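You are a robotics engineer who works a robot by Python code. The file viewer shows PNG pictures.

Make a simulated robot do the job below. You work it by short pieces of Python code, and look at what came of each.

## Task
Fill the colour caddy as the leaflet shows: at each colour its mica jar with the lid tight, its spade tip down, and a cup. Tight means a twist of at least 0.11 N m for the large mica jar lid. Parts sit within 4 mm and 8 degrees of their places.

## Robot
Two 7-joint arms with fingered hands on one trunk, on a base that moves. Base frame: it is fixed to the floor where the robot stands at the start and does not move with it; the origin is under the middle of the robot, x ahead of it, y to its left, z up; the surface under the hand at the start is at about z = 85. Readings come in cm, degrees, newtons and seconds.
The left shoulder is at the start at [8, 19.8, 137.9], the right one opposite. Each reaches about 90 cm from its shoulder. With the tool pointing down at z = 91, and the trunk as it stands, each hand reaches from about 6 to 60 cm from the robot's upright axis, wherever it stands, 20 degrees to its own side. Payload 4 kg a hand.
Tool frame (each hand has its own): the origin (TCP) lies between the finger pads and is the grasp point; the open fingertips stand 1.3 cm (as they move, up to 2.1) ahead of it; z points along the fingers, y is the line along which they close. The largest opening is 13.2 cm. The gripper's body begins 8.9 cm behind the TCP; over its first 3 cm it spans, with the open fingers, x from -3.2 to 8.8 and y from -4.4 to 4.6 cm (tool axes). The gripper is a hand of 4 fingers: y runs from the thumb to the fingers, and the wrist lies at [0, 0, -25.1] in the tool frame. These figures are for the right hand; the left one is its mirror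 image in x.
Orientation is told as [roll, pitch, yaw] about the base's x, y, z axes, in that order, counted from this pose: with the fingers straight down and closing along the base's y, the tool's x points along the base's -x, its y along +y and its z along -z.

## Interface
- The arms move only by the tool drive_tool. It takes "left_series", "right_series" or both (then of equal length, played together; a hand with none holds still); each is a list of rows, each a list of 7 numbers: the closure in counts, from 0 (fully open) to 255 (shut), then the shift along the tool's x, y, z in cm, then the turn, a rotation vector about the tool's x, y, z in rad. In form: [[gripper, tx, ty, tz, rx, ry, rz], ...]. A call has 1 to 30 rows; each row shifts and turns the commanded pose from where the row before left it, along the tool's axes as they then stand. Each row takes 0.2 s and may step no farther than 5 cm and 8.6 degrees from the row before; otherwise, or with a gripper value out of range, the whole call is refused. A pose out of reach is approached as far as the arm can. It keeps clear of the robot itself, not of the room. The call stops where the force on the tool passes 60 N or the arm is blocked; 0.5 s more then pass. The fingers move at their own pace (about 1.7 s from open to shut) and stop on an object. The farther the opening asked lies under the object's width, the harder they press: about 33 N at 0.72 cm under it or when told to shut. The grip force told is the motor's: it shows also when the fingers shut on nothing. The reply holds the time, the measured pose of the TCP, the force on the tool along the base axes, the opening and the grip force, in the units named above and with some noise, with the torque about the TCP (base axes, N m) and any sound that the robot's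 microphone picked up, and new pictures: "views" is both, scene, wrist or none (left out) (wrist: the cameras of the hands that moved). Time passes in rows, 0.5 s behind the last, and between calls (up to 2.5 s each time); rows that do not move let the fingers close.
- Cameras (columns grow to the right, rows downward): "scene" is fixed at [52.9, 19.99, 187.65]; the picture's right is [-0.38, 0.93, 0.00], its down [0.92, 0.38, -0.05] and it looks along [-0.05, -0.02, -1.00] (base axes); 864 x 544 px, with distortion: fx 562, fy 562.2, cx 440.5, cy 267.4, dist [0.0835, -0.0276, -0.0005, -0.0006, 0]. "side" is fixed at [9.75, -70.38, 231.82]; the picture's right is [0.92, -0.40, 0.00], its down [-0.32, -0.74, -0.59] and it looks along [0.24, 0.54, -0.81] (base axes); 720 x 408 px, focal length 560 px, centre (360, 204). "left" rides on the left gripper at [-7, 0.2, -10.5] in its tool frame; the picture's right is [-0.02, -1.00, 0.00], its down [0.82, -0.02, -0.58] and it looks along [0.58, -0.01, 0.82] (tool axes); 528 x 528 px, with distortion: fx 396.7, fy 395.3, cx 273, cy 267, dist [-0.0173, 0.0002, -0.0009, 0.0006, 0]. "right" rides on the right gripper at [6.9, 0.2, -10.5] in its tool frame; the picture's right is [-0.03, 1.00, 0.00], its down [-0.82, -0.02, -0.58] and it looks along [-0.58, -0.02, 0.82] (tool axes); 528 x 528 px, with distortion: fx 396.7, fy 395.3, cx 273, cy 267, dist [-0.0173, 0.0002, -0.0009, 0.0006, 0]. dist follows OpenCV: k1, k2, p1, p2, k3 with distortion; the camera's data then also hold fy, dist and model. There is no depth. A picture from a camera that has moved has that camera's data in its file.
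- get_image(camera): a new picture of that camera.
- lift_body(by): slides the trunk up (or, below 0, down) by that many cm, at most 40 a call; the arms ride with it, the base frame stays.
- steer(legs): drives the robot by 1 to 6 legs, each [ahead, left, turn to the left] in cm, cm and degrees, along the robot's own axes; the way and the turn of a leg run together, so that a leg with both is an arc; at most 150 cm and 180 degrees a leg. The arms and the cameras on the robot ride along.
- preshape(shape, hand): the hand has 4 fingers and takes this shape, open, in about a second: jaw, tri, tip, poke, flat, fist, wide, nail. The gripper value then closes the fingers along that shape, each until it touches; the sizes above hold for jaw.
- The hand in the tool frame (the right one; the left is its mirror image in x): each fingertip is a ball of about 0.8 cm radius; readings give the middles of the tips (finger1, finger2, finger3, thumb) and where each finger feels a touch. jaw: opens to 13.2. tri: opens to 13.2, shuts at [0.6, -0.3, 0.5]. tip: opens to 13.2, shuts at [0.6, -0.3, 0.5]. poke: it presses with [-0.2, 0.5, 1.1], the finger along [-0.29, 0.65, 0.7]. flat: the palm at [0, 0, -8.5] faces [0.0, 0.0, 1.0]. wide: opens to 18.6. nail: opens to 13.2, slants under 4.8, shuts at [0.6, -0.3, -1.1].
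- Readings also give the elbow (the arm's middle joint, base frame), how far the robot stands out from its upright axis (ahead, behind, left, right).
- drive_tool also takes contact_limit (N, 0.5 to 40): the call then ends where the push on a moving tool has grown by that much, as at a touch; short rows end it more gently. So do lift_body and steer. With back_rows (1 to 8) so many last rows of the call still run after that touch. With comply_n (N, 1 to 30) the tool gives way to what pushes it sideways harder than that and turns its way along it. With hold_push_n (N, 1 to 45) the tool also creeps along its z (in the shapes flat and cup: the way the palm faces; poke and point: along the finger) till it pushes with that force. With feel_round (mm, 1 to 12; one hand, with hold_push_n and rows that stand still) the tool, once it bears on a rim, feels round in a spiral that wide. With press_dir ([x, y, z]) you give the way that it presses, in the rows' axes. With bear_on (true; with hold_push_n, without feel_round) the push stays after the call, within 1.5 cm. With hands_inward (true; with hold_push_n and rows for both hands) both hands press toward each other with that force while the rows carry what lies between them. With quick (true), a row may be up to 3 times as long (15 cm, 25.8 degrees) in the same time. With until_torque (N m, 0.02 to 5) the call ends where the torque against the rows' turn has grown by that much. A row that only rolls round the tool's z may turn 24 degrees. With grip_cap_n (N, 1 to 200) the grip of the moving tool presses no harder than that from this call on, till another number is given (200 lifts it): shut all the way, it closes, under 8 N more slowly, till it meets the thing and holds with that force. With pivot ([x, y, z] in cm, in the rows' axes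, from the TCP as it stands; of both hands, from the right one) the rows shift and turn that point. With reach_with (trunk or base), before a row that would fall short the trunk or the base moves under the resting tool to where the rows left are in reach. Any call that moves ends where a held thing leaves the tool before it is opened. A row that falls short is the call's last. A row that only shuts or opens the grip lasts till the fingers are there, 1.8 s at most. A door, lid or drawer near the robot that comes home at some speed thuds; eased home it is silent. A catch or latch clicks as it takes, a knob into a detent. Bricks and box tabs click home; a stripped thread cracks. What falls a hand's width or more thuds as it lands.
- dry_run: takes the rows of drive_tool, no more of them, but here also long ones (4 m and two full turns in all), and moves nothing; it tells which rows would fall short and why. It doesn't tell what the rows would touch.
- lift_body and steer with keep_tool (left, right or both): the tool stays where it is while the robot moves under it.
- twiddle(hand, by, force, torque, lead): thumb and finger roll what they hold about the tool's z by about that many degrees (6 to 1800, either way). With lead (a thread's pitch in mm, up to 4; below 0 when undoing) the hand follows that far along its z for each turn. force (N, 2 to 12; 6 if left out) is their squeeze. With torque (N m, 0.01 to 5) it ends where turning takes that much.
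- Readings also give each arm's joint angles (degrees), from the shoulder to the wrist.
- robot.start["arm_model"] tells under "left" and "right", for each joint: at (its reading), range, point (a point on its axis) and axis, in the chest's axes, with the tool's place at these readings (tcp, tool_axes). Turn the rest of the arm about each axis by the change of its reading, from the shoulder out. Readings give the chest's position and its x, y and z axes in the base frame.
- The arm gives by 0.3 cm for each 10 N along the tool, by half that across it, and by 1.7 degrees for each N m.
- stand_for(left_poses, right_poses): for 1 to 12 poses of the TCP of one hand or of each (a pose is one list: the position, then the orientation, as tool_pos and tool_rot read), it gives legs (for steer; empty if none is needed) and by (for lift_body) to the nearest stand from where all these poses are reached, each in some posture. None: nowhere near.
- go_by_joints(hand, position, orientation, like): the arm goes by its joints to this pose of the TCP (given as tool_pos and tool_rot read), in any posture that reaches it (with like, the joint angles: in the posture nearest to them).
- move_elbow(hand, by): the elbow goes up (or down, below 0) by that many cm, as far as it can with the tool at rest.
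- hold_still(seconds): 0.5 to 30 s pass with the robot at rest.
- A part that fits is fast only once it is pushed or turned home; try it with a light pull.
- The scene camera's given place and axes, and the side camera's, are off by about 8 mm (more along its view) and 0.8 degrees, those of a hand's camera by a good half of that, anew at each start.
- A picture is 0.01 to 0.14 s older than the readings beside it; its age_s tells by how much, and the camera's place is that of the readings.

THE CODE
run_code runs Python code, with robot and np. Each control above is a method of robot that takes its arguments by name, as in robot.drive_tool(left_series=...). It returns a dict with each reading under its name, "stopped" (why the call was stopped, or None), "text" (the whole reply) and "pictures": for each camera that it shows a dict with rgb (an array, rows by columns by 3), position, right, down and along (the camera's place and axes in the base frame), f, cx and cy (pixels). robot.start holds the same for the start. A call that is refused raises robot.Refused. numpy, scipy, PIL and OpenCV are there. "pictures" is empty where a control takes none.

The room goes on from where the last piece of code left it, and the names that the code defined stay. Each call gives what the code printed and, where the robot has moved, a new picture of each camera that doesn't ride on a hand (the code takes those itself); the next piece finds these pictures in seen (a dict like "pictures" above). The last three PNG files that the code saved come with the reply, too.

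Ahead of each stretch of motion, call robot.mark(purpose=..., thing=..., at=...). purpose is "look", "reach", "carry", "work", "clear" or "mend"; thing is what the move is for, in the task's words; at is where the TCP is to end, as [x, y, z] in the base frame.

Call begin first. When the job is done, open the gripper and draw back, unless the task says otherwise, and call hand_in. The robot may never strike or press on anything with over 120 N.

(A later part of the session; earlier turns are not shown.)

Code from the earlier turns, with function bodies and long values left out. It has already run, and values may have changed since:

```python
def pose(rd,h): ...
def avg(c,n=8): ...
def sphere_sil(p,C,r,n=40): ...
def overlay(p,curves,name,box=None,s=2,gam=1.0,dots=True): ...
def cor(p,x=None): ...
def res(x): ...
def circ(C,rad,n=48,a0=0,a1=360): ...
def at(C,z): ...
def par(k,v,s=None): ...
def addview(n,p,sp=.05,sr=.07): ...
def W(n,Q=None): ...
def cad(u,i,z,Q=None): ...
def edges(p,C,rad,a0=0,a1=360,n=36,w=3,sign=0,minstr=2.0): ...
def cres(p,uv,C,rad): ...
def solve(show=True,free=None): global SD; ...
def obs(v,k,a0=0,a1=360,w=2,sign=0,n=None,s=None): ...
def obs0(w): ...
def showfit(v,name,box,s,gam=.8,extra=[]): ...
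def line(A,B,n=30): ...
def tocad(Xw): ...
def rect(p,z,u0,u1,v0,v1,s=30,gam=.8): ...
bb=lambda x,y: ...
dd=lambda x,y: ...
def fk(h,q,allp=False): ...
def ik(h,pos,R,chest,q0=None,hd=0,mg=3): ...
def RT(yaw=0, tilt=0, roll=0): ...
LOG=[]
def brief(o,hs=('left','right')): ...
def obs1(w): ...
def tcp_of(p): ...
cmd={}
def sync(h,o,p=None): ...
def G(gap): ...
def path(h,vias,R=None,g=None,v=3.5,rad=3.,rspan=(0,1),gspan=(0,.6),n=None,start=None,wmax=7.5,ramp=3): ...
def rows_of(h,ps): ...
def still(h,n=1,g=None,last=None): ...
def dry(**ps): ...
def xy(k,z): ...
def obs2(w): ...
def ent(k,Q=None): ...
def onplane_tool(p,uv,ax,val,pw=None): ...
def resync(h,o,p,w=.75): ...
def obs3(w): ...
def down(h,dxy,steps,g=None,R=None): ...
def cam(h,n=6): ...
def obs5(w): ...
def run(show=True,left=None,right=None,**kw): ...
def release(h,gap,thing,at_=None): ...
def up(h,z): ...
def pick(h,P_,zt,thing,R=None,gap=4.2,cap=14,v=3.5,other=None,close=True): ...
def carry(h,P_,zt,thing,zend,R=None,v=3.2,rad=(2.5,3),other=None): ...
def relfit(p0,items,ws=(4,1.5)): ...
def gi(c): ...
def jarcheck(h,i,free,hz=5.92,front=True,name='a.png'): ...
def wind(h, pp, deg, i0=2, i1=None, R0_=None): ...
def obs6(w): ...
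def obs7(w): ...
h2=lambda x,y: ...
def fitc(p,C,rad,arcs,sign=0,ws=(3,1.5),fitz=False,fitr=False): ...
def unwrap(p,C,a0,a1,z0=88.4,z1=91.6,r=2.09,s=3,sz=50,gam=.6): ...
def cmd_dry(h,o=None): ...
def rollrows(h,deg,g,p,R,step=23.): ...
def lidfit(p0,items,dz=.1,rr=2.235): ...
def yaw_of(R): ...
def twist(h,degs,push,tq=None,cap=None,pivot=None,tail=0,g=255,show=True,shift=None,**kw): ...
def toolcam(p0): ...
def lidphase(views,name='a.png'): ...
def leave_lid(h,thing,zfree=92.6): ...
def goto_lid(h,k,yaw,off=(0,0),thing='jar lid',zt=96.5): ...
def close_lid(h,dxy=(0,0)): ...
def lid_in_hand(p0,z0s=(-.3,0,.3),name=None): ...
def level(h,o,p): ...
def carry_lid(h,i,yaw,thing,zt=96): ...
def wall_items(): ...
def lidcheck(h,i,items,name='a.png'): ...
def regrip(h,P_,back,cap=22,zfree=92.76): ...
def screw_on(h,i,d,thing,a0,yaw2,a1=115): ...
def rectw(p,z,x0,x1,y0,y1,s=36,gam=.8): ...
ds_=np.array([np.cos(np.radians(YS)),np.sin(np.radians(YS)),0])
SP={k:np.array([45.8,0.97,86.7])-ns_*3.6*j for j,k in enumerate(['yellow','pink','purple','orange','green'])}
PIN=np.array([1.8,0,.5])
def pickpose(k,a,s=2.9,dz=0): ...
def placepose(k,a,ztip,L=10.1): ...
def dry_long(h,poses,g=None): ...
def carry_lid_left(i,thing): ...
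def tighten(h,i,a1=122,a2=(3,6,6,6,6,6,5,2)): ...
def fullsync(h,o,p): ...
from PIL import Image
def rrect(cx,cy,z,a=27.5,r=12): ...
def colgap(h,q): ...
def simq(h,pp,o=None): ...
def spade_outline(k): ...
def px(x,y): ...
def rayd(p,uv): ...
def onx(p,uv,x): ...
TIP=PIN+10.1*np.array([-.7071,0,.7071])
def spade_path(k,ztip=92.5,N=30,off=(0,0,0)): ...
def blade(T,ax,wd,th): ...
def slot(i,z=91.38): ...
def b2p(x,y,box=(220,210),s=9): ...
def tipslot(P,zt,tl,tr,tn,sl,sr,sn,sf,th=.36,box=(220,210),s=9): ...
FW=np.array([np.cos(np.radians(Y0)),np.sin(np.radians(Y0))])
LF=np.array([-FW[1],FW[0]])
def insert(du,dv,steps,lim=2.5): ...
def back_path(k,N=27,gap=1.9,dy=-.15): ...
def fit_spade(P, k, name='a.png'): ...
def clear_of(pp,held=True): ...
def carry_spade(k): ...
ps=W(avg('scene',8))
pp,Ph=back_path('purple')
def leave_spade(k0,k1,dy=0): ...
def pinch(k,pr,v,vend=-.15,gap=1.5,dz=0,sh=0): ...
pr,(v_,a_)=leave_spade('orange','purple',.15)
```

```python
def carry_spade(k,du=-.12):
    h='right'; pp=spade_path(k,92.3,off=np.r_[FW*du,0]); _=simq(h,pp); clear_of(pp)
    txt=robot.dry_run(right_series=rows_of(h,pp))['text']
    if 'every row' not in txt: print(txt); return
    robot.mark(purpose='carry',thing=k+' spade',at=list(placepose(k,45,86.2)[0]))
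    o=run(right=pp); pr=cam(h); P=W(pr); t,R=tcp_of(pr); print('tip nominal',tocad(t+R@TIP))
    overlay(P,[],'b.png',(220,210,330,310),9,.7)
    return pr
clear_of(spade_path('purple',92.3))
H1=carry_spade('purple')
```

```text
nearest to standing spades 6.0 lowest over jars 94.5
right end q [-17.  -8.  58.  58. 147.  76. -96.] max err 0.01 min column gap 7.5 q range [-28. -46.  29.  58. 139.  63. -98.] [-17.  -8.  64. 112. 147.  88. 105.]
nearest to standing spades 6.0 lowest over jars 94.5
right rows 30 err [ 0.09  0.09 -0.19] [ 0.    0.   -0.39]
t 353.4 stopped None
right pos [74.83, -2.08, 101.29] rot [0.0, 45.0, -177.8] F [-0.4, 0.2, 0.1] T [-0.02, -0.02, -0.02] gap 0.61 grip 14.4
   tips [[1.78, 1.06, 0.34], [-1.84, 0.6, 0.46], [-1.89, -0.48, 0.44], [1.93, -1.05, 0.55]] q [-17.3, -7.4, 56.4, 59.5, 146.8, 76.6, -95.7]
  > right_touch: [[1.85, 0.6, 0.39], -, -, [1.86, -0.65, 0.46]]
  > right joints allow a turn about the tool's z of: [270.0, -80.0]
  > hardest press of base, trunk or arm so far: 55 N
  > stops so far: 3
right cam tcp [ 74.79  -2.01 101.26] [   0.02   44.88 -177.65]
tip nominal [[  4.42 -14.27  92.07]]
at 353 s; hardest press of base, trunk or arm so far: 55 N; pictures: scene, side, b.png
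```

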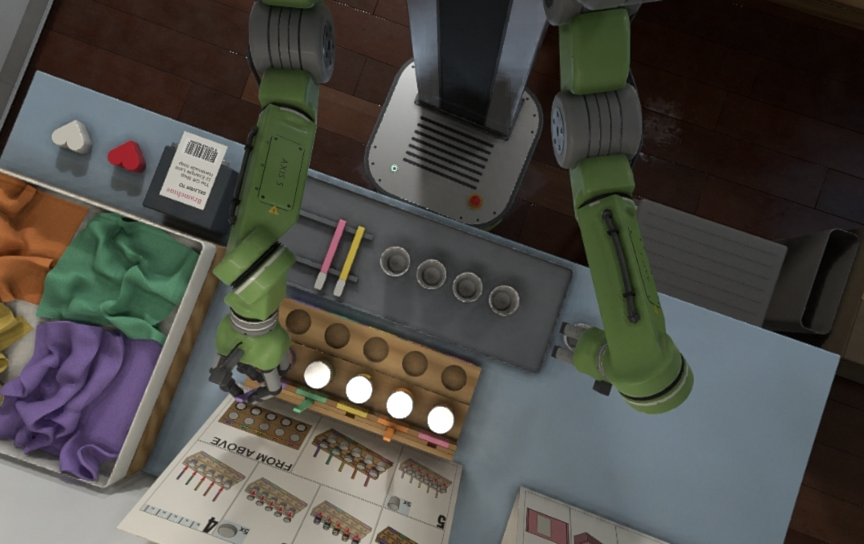

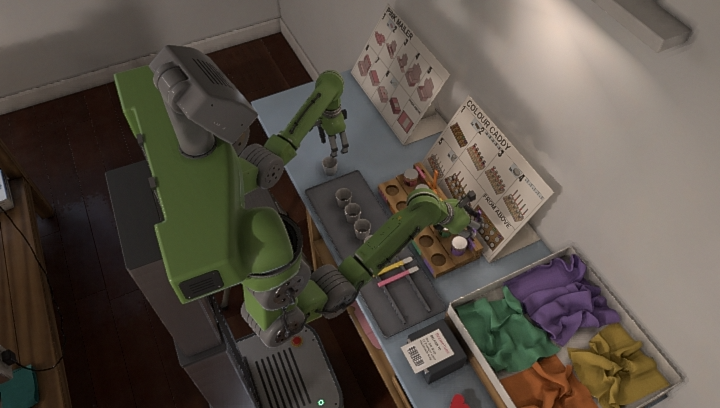

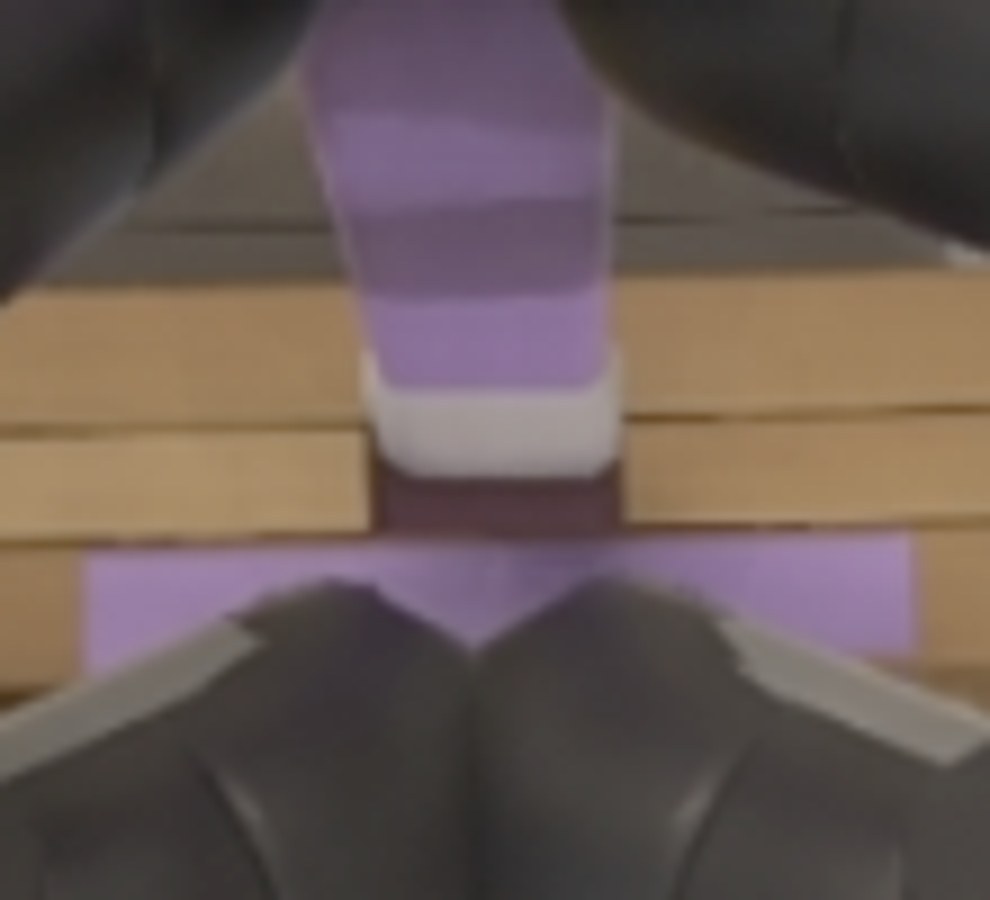

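```python
P=W(H1); t,R=tcp_of(H1); zt=(t+R@TIP)[2]
du,dv=tipslot(P,zt+.03,(379,445),(621,445),(500,477),(369,500),(624,500),(500,536),(500,422))
STEPS=[.15,.25,.3,.3,.5,.6,.7,.7,.7,.6,.4,.25,.15,.12,.12,.12,.12,.12]
o,pr=insert(du+.02,dv,STEPS)
overlay(W(pr),[],'a.png',(170,130,380,340),4.5,.7)
```

```text
blade w 1.4224296372515184 mid v -14.380441985601232 near u 4.337605970071747 | slot w 1.6054182745654924 mid v -14.338918845581304 u 4.092090506512828 4.824915384254609
move u,v -0.05910302468802797 0.04152314001992785
right rows 18 err [0.07 0.1  0.01] [ 0.03  0.05 -0.36]
t 356.3 stopped stopped in row 11 (right hand): the force on the tool changed by as much as was asked; the commanded pose now lies on the row's line, as far along as the tool got
right pos [74.75, -2.04, 97.37] rot [0.0, 45.0, -177.8] F [0.2, 0.0, 0.1] T [-0.02, 0.02, -0.02] gap 0.61 grip 15.0
   tips [[1.78, 1.06, 0.34], [-1.84, 0.6, 0.46], [-1.89, -0.48, 0.44], [1.93, -1.05, 0.55]] q [-17.3, -6.8, 51.7, 58.1, 148.5, 70.0, -92.2]
  > right_touch: [[1.81, 0.62, 0.39], -, -, [1.96, -0.63, 0.41]]
  > right joints allow a turn about the tool's z of: [270.0, -80.0]
  > hardest press of base, trunk or arm so far: 55 N
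  > stops so far: 3
  > stopped in row 11 (right hand): the force on the tool changed by as much as was asked; the commanded pose now lies on the row's line, as far along as the tool got
right cam tcp [74.81 -2.02 97.43] [  -0.1    44.89 -177.82]
went down 4.094999999999999 tip nominal [[  4.43 -14.26  88.24]] [[  4.37 -14.28  88.19]]
at 356 s; hardest press of base, trunk or arm so far: 55 N; pictures: scene, side, a.png
```

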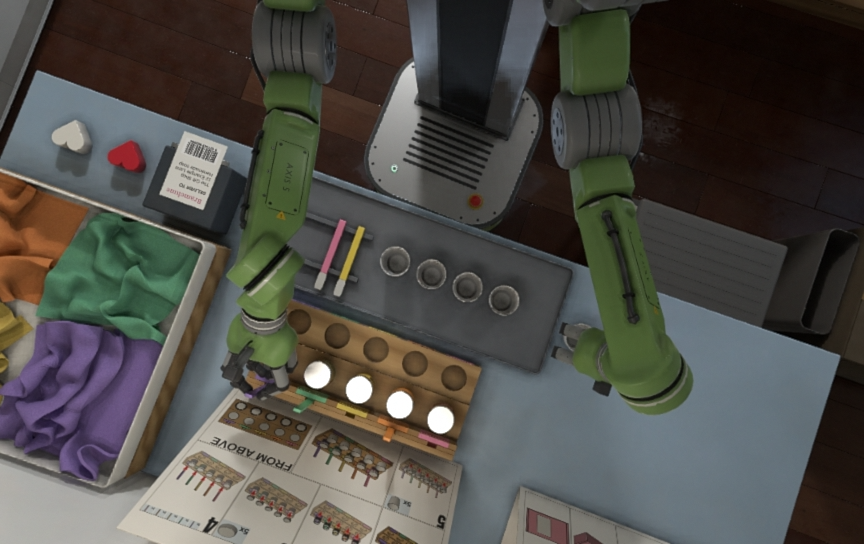

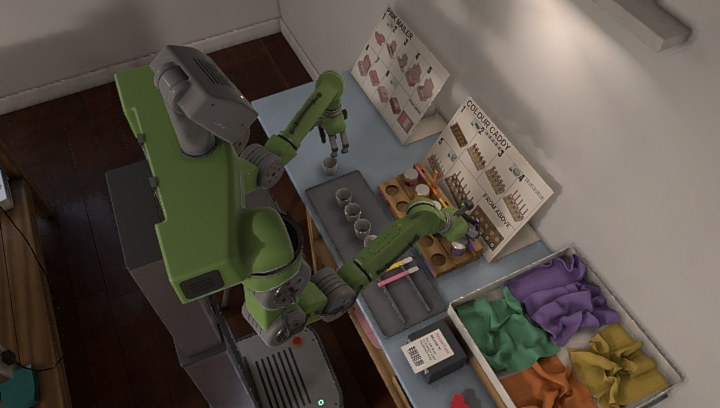

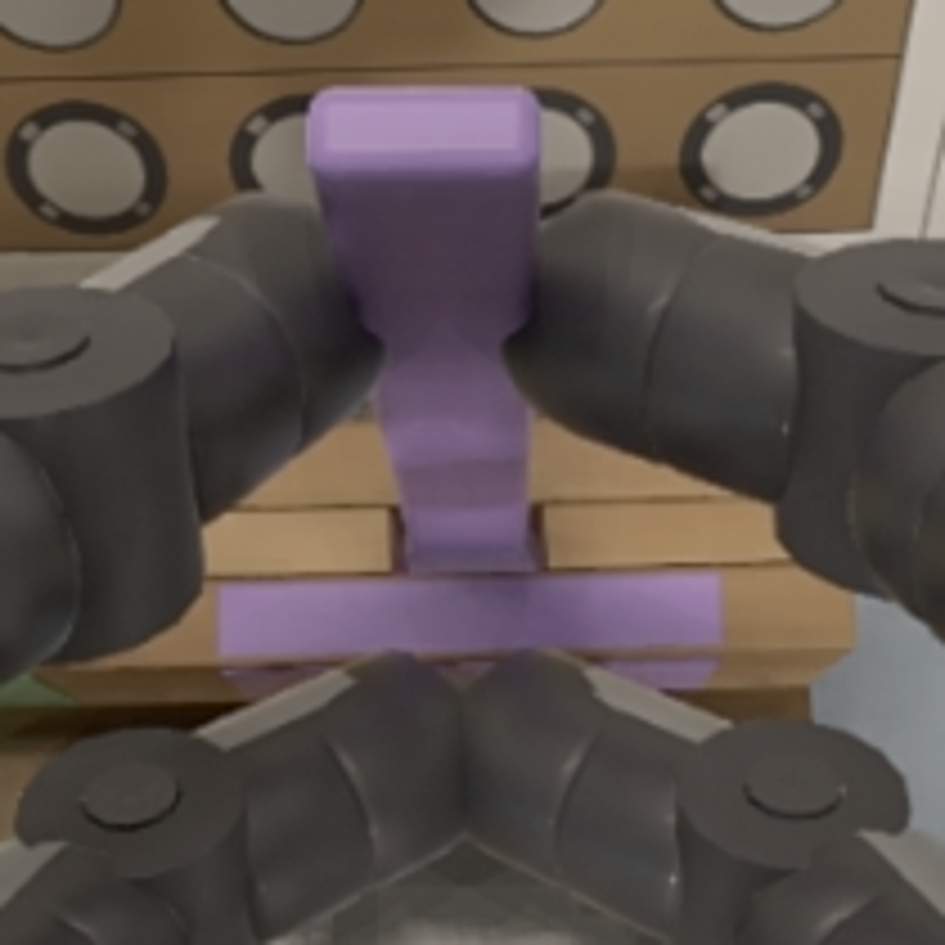

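```python
o,pr=insert(0,0,[.15,.25,.35,.35,.3,.2,.15,.12,.12,.12,.12,.12],3)
overlay(W(pr),[],'a.png',(170,130,380,340),4.5,.7)
```

```text
right rows 12 err [0.04 0.04 0.  ] [ 0.02  0.03 -0.32]
t 359.4 stopped stopped in row 12 (right hand): the force on the tool changed by as much as was asked; the commanded pose now lies on the row's line, as far along as the tool got
right pos [74.77, -2.12, 95.42] rot [0.0, 44.9, -177.7] F [0.3, 0.6, 1.9] T [-0.04, -0.02, -0.03] gap 0.6 grip 13.5
   tips [[1.8, 1.23, 0.44], [-1.84, 0.6, 0.46], [-1.89, -0.48, 0.44], [1.77, -1.13, 0.39]] q [-17.3, -6.2, 49.2, 57.3, 149.2, 66.6, -90.4]
  > right_touch: [[1.84, 0.6, 0.56], -, -, [1.85, -0.59, 0.36]]
  > right joints allow a turn about the tool's z of: [260.0, -80.0]
  > hardest press of base, trunk or arm so far: 55 N
  > stops so far: 3
  > stopped in row 12 (right hand): the force on the tool changed by as much as was asked; the commanded pose now lies on the row's line, as far along as the tool got
right cam tcp [74.72 -2.06 95.43] [  -0.07   45.05 -177.8 ]
went down 1.960000000000008 tip nominal [[  4.37 -14.3   86.26]] [[  4.41 -14.36  86.24]]
at 359 s; hardest press of base, trunk or arm so far: 55 N; pictures: scene, side, a.png
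```

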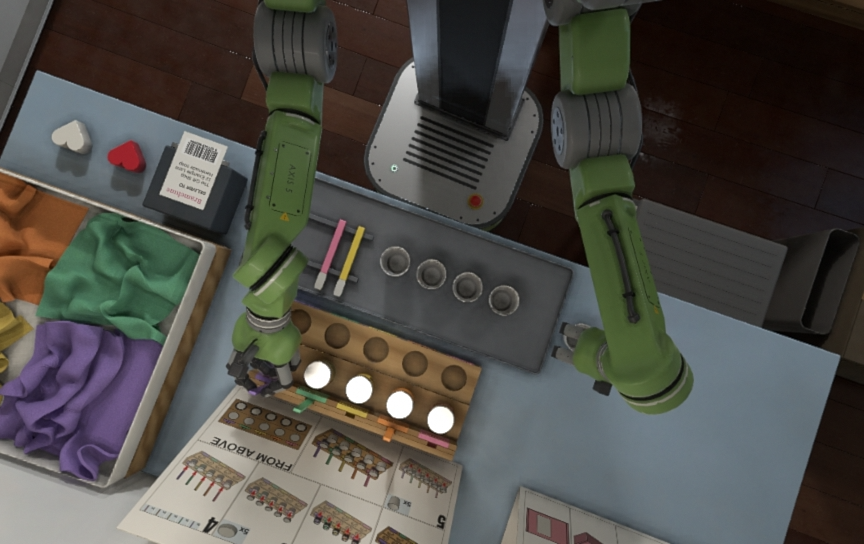

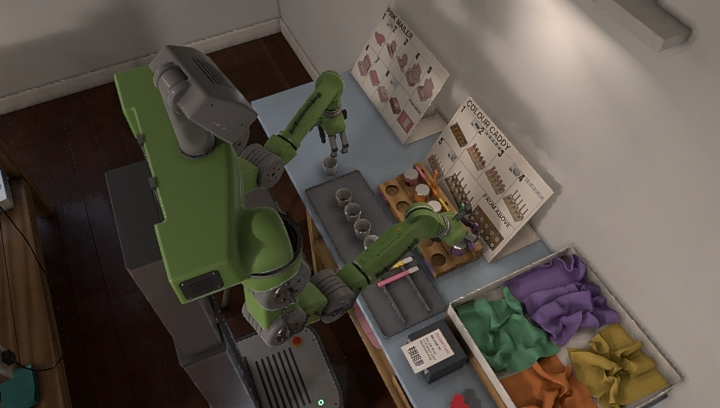

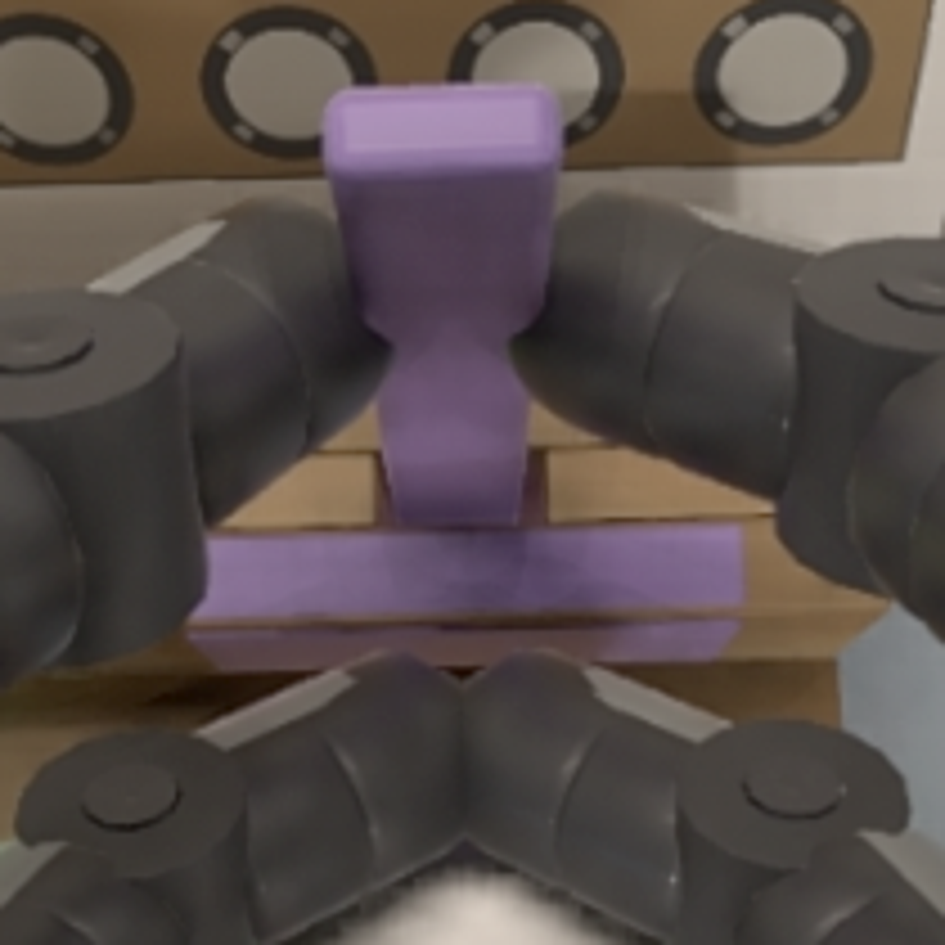

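```python
STAND=['green','orange','purple']
ps=W(avg('scene',8)); vs_,_=fit_spade(ps,'pink',None)
pp,Ph=back_path('pink'); _=simq('right',pp); clear_of(pp[4:],False)
pr,(v_,a_)=leave_spade('purple','pink',vs_-.05)
if not LOG[-1]['stopped'] and abs(v_-vs_)<.25: q1=pinch('pink',pr,v_,vend=-.2)
pp=spade_path('pink',92.3); _=simq('right',pp); clear_of(pp); print(robot.dry_run(right_series=rows_of('right',pp))['text'])
```

```text
spade pink n 11 v at pinch 0.029 turn -0.19 [ 0.04  0.04  0.04  0.03  0.04  0.01 -0.    0.03  0.01  0.    0.01]
right end q [-37. -40.  29. 107. 133.  70. 112.] max err 0.01 min column gap 7.5 q range [-37. -43.  29.  58. 133.  67. -92.] [-17.  -7.  55. 108. 149.  81. 112.]
nearest to standing spades 3.6 lowest over jars 96.5
None [[1.78, 1.73, 0.52], [-1.8, 1.66, 0.55], [-1.9, -1.63, 0.47], [1.9, -1.69, 0.45]] None
right rows 27 err [-0.12  0.18  0.07] [-0.14 -0.11 -0.29]
t 366.3 stopped None
right pos [49.81, -2.33, 89.75] rot [-0.2, -45.1, 2.4] F [0.8, -0.2, 0.3] T [-0.01, 0.01, -0.01] gap 1.45 grip 0.0
   tips [[1.7, 1.55, 0.49], [-1.81, 1.49, 0.56], [-1.76, -1.55, 0.52], [1.79, -1.48, 0.49]] q [-37.6, -38.9, 27.9, 107.0, 132.1, 70.5, 112.2]
  > right joints allow a turn about the tool's z of: [60.0, -290.0]
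  > hardest press of base, trunk or arm so far: 55 N
  > stops so far: 3
right cam tcp [49.95 -2.4  89.63] [ -0.08 -45.14   2.38]
pin [49.04 -2.44 88.  ]
spade pink n 11 v at pinch 0.08 turn -0.17 [0.09 0.09 0.07 0.09 0.09 0.07 0.06 0.06 0.06 0.06 0.06]
right rows 6 err [ 0.02 -0.03 -0.  ] [-0.14 -0.11 -0.19]
t 367.8 stopped None
right pos [49.92, -2.83, 88.39] rot [-0.2, -45.1, 2.5] F [-0.3, 0.4, -0.4] T [0.03, -0.01, -0.04] gap 1.45 grip 0.0
   tips [[1.7, 1.55, 0.49], [-1.81, 1.49, 0.56], [-1.76, -1.55, 0.52], [1.79, -1.48, 0.49]] q [-37.0, -38.4, 26.5, 105.8, 132.7, 67.8, 113.6]
  > right_touch: [[2.21, 3.21, -0.25], -, -, -]
  > right joints allow a turn about the tool's z of: [60.0, -300.0]
  > hardest press of base, trunk or arm so far: 55 N
  > stops so far: 3
right rows 3 err [ 0.01 -0.03 -0.04] [-0.14 -0.11 -0.09]
t 368.9 stopped None
right pos [49.91, -2.83, 88.35] rot [-0.2, -45.1, 2.6] F [0.4, -0.2, 0.7] T [0.02, 0.0, 0.01] gap 0.6 grip 6.0
   tips [[1.82, 1.16, 0.46], [-1.78, 0.59, 0.3], [-1.79, -0.59, 0.36], [1.76, -1.08, 0.44]] q [-37.0, -38.4, 26.5, 105.8, 132.8, 67.8, 113.6]
  > left_mean force: [0.3, 0.18, 0.23]
  > right_mean force: [0.1, -0.05, 0.56]
  > right_touch: [[1.83, 0.63, 0.53], -, -, [1.82, -0.58, 0.47]]
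  > right joints allow a turn about the tool's z of: [60.0, -300.0]
  > hardest press of base, trunk or arm so far: 55 N
  > stops so far: 3
right cam tcp [50.02 -2.8  88.24] [ -0.22 -45.17   2.54]
right end q [-46.  37.  31.  25. 126.  72. -58.] max err 0.01 min column gap 10.5 q range [-55. -41.  27.  25. 116.  68. -63.] [-36.  37.  53. 111. 134.  97. 112.]
nearest to standing spades 6.0 lowest over jars 94.5
every row is in reach
right fingertips at the last pose, as now bent (base frame): [[75.3, 25.5, 102.4], [72.7, 26.0, 100.0], [72.6, 27.2, 100.0], [75.2, 27.8, 102.4]]
at 369 s; hardest press of base, trunk or arm so far: 55 N; pictures: scene, side, b.png, a.png
```

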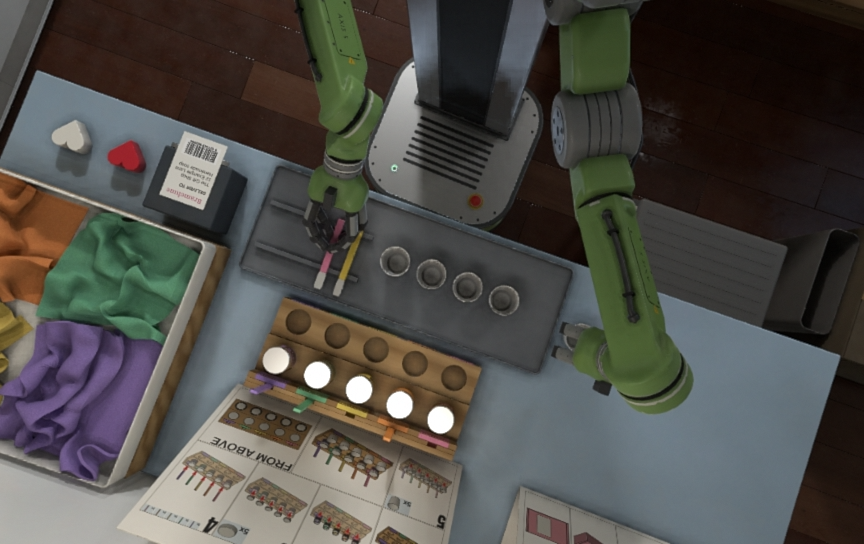

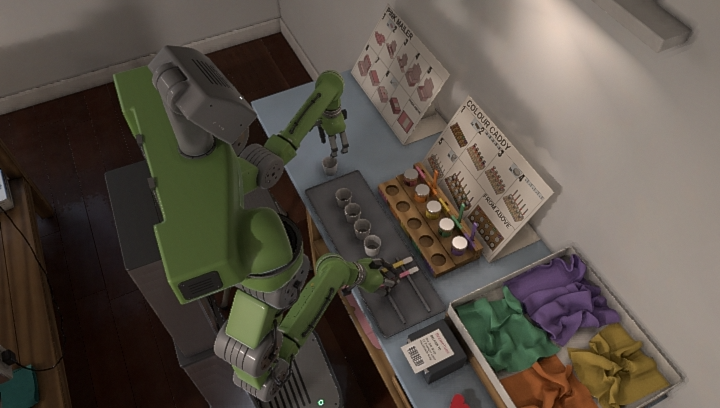

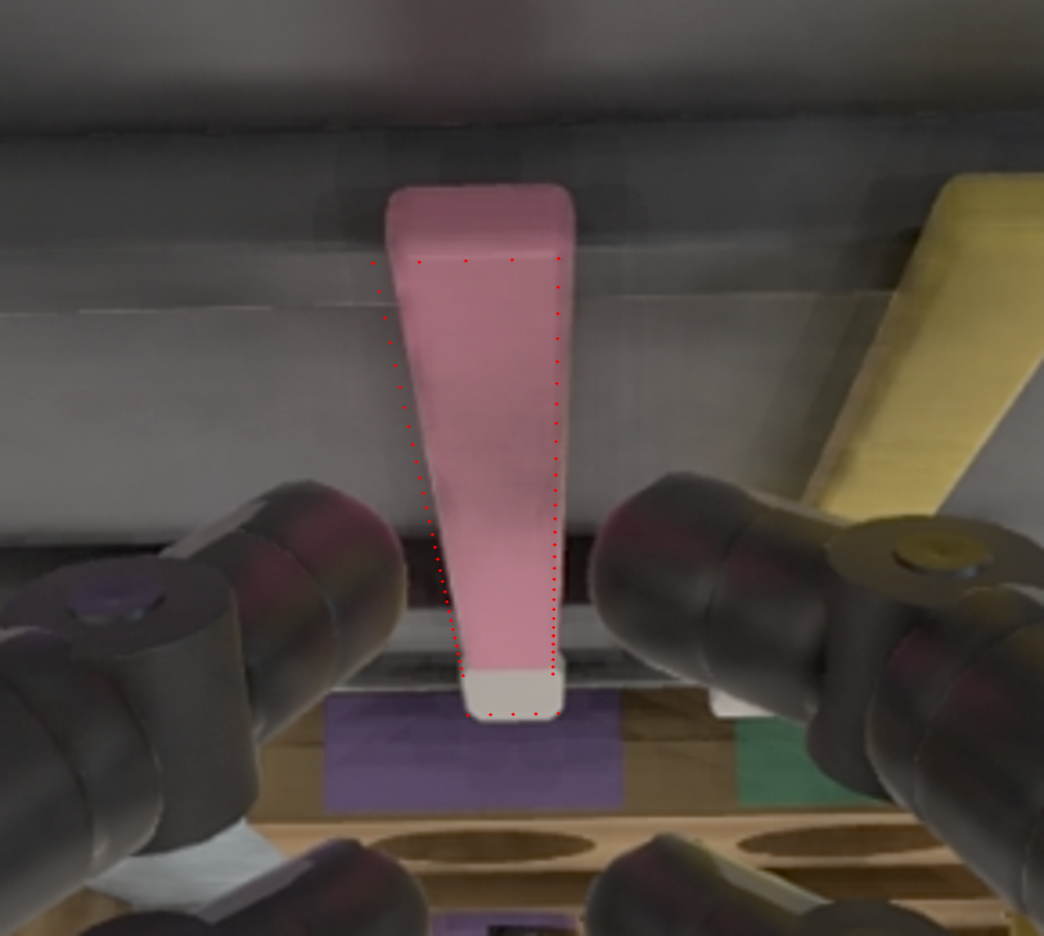

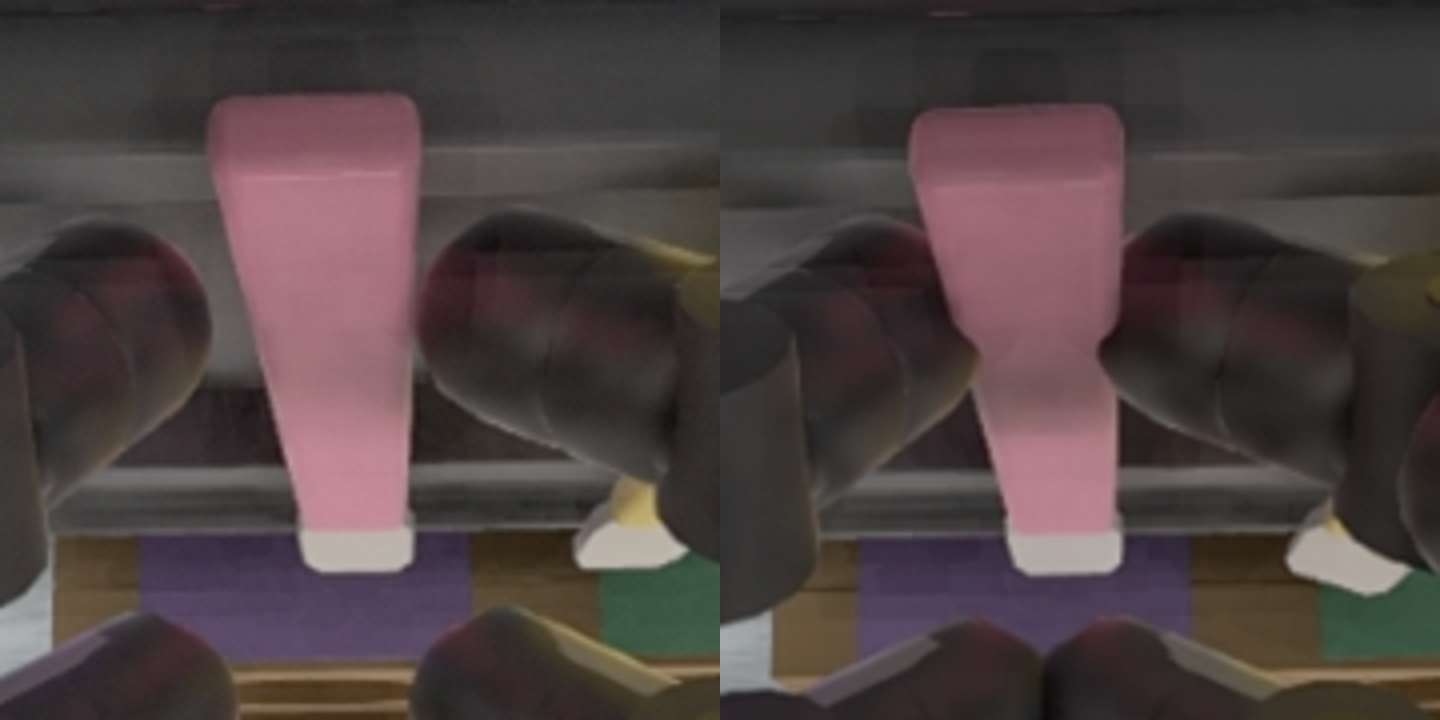

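```python
def armpts(h,q,ch):
    T,A,pts,_=fk(h,q,True); P_=np.vstack([pts[1:],T])+ch
    return np.vstack([np.linspace(a,b,6) for a,b in zip(P_[:-1],P_[1:])])
o=LOG[-1]; ch=np.array(o['chest position']); L_=armpts('left',o['left_joint angles'],ch)
out=simq('right',pp); dmin=min(np.linalg.norm(armpts('right',q,ch)[:,None]-L_[None],axis=2).min() for q,_,_ in out); print('arm to arm',dmin)
print('elbow',[np.round(fk('right',q,True)[2][3]+ch) for q,_,_ in out[::5]])
if dmin>13: H1=carry_spade('pink',-.25)
```

```text
right end q [-46.  37.  31.  25. 126.  72. -58.] max err 0.01 min column gap 10.5 q range [-55. -41.  27.  25. 116.  68. -63.] [-36.  37.  53. 111. 134.  97. 112.]
arm to arm 13.87426674442448
elbow [array([  8., -22., 108.]), array([ 10., -20., 108.]), array([ 17., -15., 108.]), array([ 22.,  -8., 111.]), array([ 26.,  -1., 115.]), array([ 32.,   3., 120.])]
right end q [-46.  36.  32.  25. 126.  72. -58.] max err 0.01 min column gap 10.5 q range [-55. -41.  27.  25. 116.  68. -63.] [-36.  36.  53. 111. 134.  97. 112.]
nearest to standing spades 6.1 lowest over jars 94.5
right rows 30 err [0.11 0.07 0.03] [ 0.06  0.3  -0.12]
t 376.3 stopped None
right pos [73.42, 26.68, 101.51] rot [-0.1, 44.7, -177.6] F [0.3, 0.1, 0.2] T [0.01, -0.01, 0.0] gap 0.52 grip 6.7
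   tips [[1.82, 1.16, 0.46], [-1.78, 0.59, 0.3], [-1.79, -0.59, 0.36], [1.77, -1.22, 0.53]] q [-46.2, 35.5, 31.6, 26.0, 126.3, 72.7, -58.7]
  > right_touch: [[1.85, 0.57, 0.53], -, -, [1.78, -0.63, 0.47]]
  > right joints allow a turn about the tool's z of: [230.0, -120.0]
  > hardest press of base, trunk or arm so far: 55 N
  > stops so far: 3
right cam tcp [ 73.33  26.71 101.52] [  -0.17   44.72 -177.63]
tip nominal [[ 4.23 14.52 92.33]]
at 376 s; hardest press of base, trunk or arm so far: 55 N; pictures: scene, side, b.png
```

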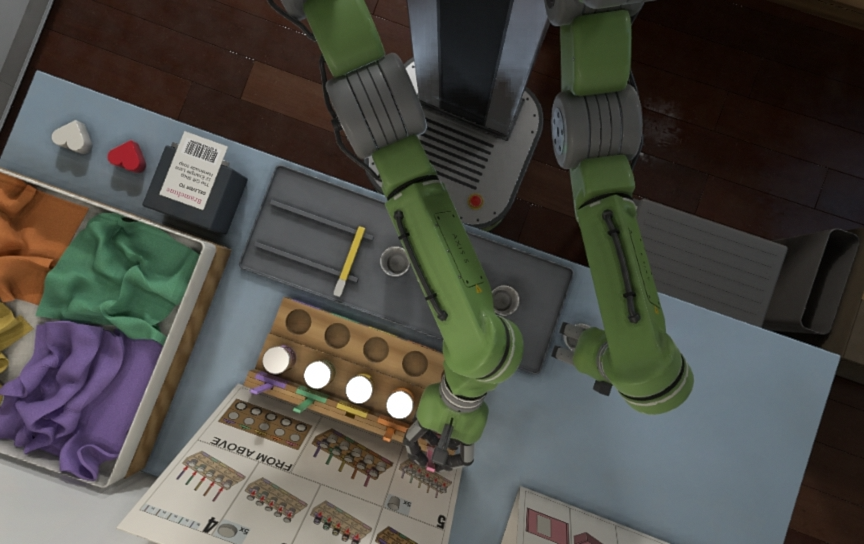

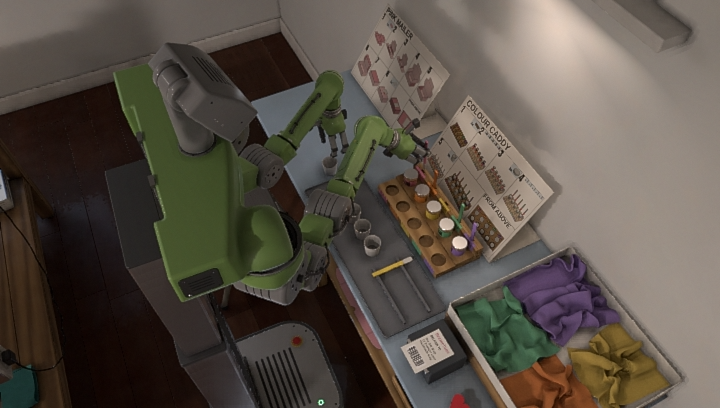

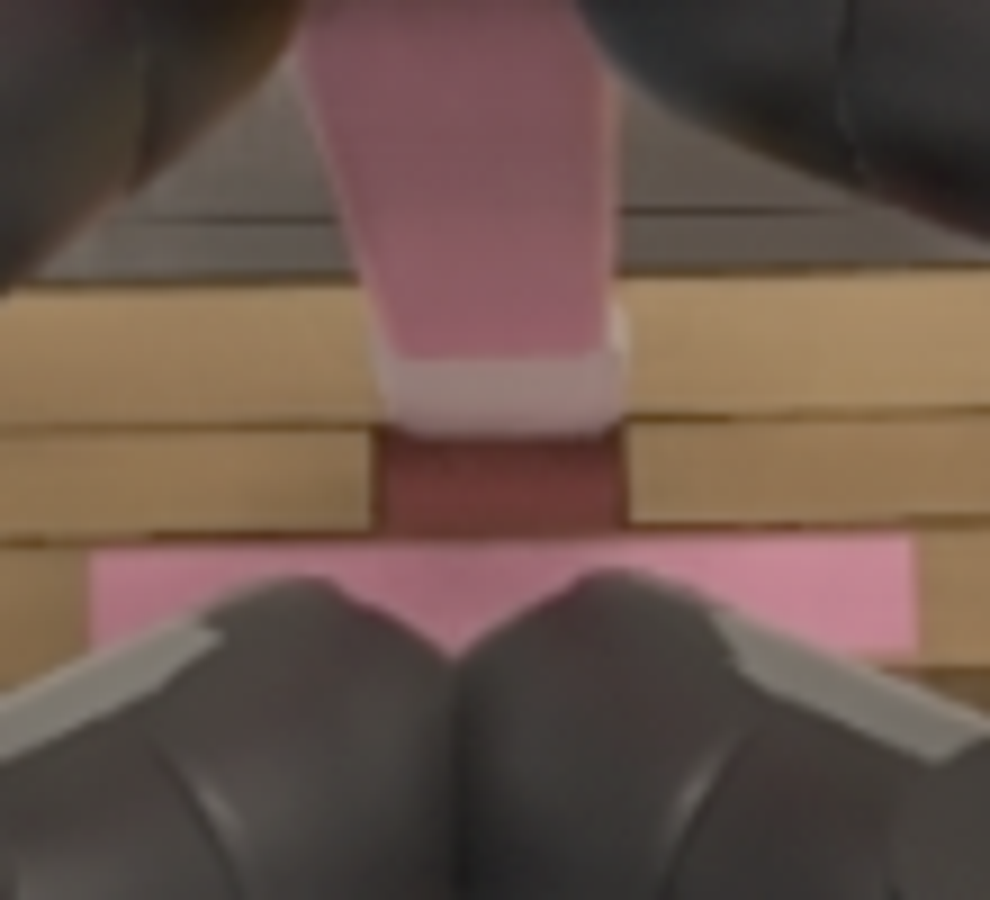

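```python
P=W(H1); t,R=tcp_of(H1); zt=(t+R@TIP)[2]
du,dv=tipslot(P,zt,(389,408),(627,408),(508,440),(373,490),(627,490),(500,535),(500,422))
h='right'; o=run(right=down(h,FW*(du+.04)+LF*dv,[.2,.25,.1]),contact_limit=2.5)
H2=cam(h); overlay(W(H2),[],'b.png',(220,210,330,310),9,.7); t,R=tcp_of(H2); print(tocad(t+R@TIP))
```

```text
blade w 1.4033681767381783 mid v 14.35318588397892 near u 4.38541699315244 | slot w 1.618669522312052 mid v 14.428649295745313 u 3.951710270502067 4.686292656733464
move u,v -0.24641552953467372 0.0754634117663926
right rows 3 err [-0.06 -0.09 -0.01] [ 0.06  0.3  -0.02]
t 377.3 stopped None
right pos [73.04, 26.59, 100.92] rot [-0.1, 44.7, -177.5] F [0.4, -0.2, -0.1] T [0.02, 0.03, -0.05] gap 0.52 grip 6.6
   tips [[1.82, 1.16, 0.46], [-1.78, 0.59, 0.3], [-1.79, -0.59, 0.36], [1.77, -1.22, 0.53]] q [-46.3, 34.9, 31.4, 26.3, 126.2, 72.4, -58.1]
  > right_touch: [[1.77, 0.54, 0.51], -, -, [1.91, -0.59, 0.51]]
  > right joints allow a turn about the tool's z of: [230.0, -120.0]
  > hardest press of base, trunk or arm so far: 55 N
  > stops so far: 3
right cam tcp [ 73.07  26.7  100.93] [   0.01   44.73 -177.41]
[[ 3.97 14.5  91.74]]
at 377 s; hardest press of base, trunk or arm so far: 55 N; pictures: scene, side, b.png
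```

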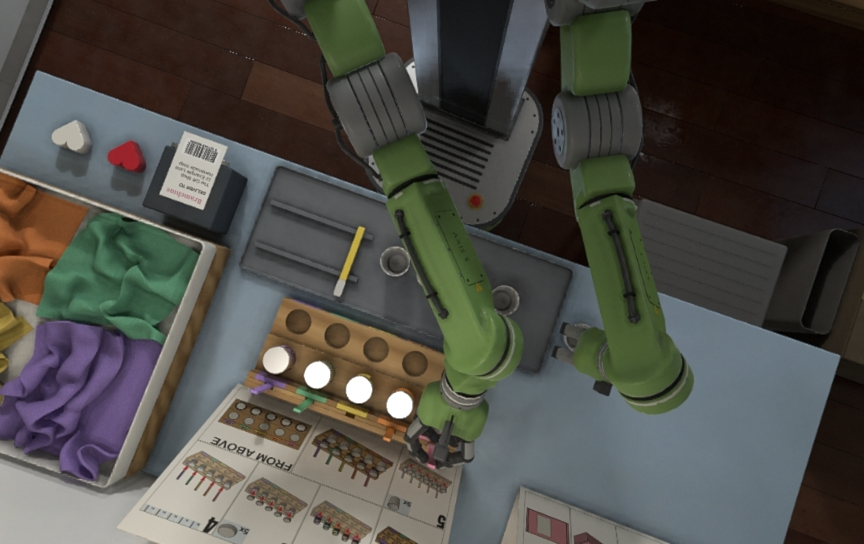

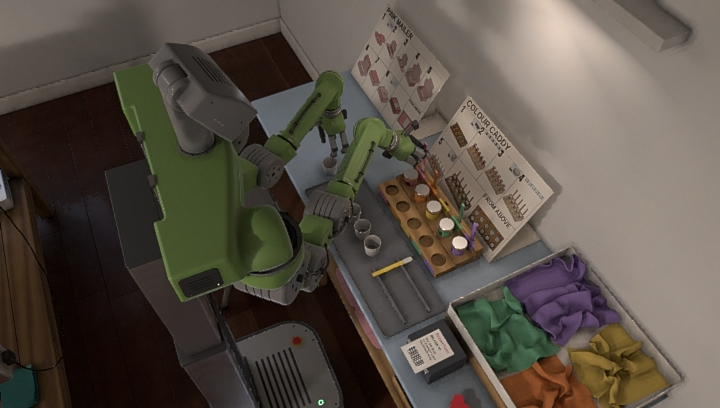

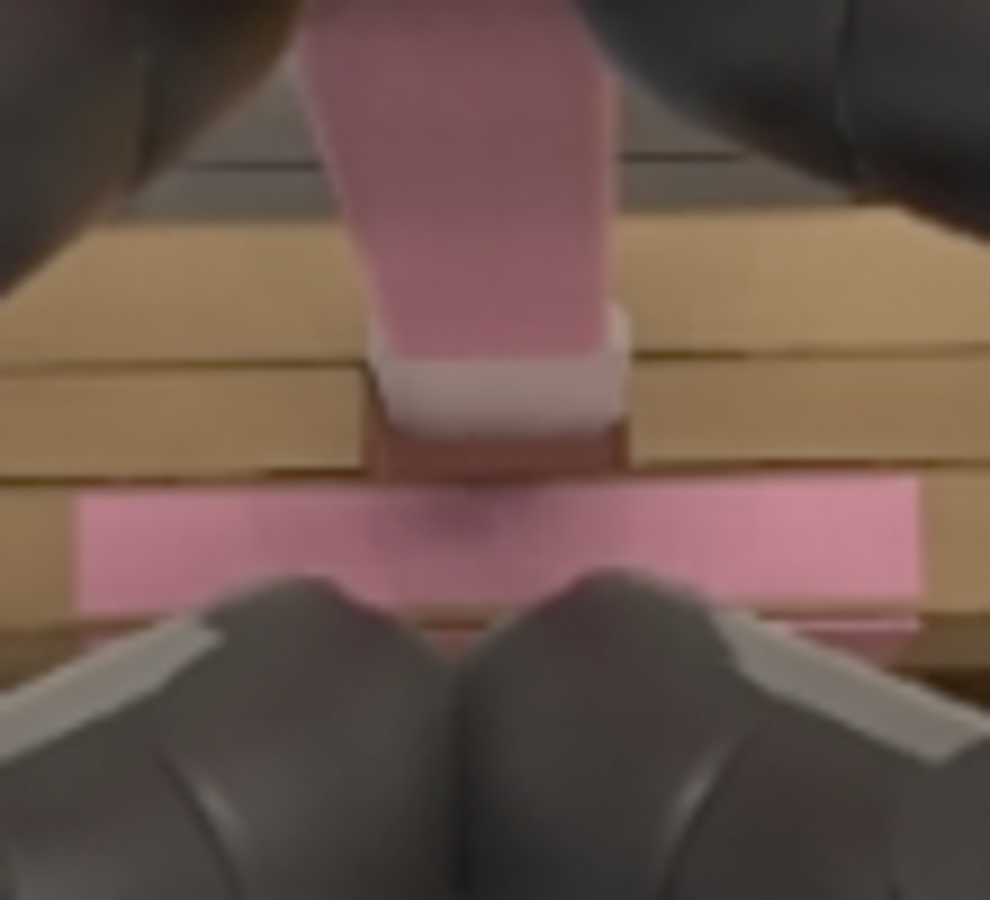

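```python
o,pr=insert(.04,.09,[.05,.2,.25,.3,.45,.6,.65,.65,.6,.55,.4,.25,.15,.12,.12,.12,.12,.12,.12],3)
overlay(W(pr),[],'a.png',(170,130,380,340),4.5,.7)
```

```text
right rows 19 err [0.11 0.04 0.33] [0.14 0.01 0.05]
t 381.8 stopped None
right pos [73.24, 26.81, 95.44] rot [-0.2, 45.0, -177.5] F [-1.2, 0.0, 1.7] T [0.03, -0.02, 0.0] gap 0.53 grip 10.8
   tips [[1.82, 1.16, 0.46], [-1.79, 0.47, 0.44], [-1.79, -0.59, 0.36], [1.83, -1.02, 0.46]] q [-46.4, 40.9, 19.4, 23.0, 125.7, 62.9, -48.4]
  > right_touch: [[1.8, 0.58, 0.55], -, -, [1.8, -0.49, 0.56]]
  > right joints allow a turn about the tool's z of: [220.0, -130.0]
  > hardest press of base, trunk or arm so far: 55 N
  > stops so far: 3
right cam tcp [73.21 26.9  95.37] [  -0.15   45.02 -177.58]
went down 5.820000000000036 tip nominal [[ 4.17 14.72 86.19]] [[ 4.19 14.62 86.26]]
at 382 s; hardest press of base, trunk or arm so far: 55 N; pictures: scene, side, a.png
```

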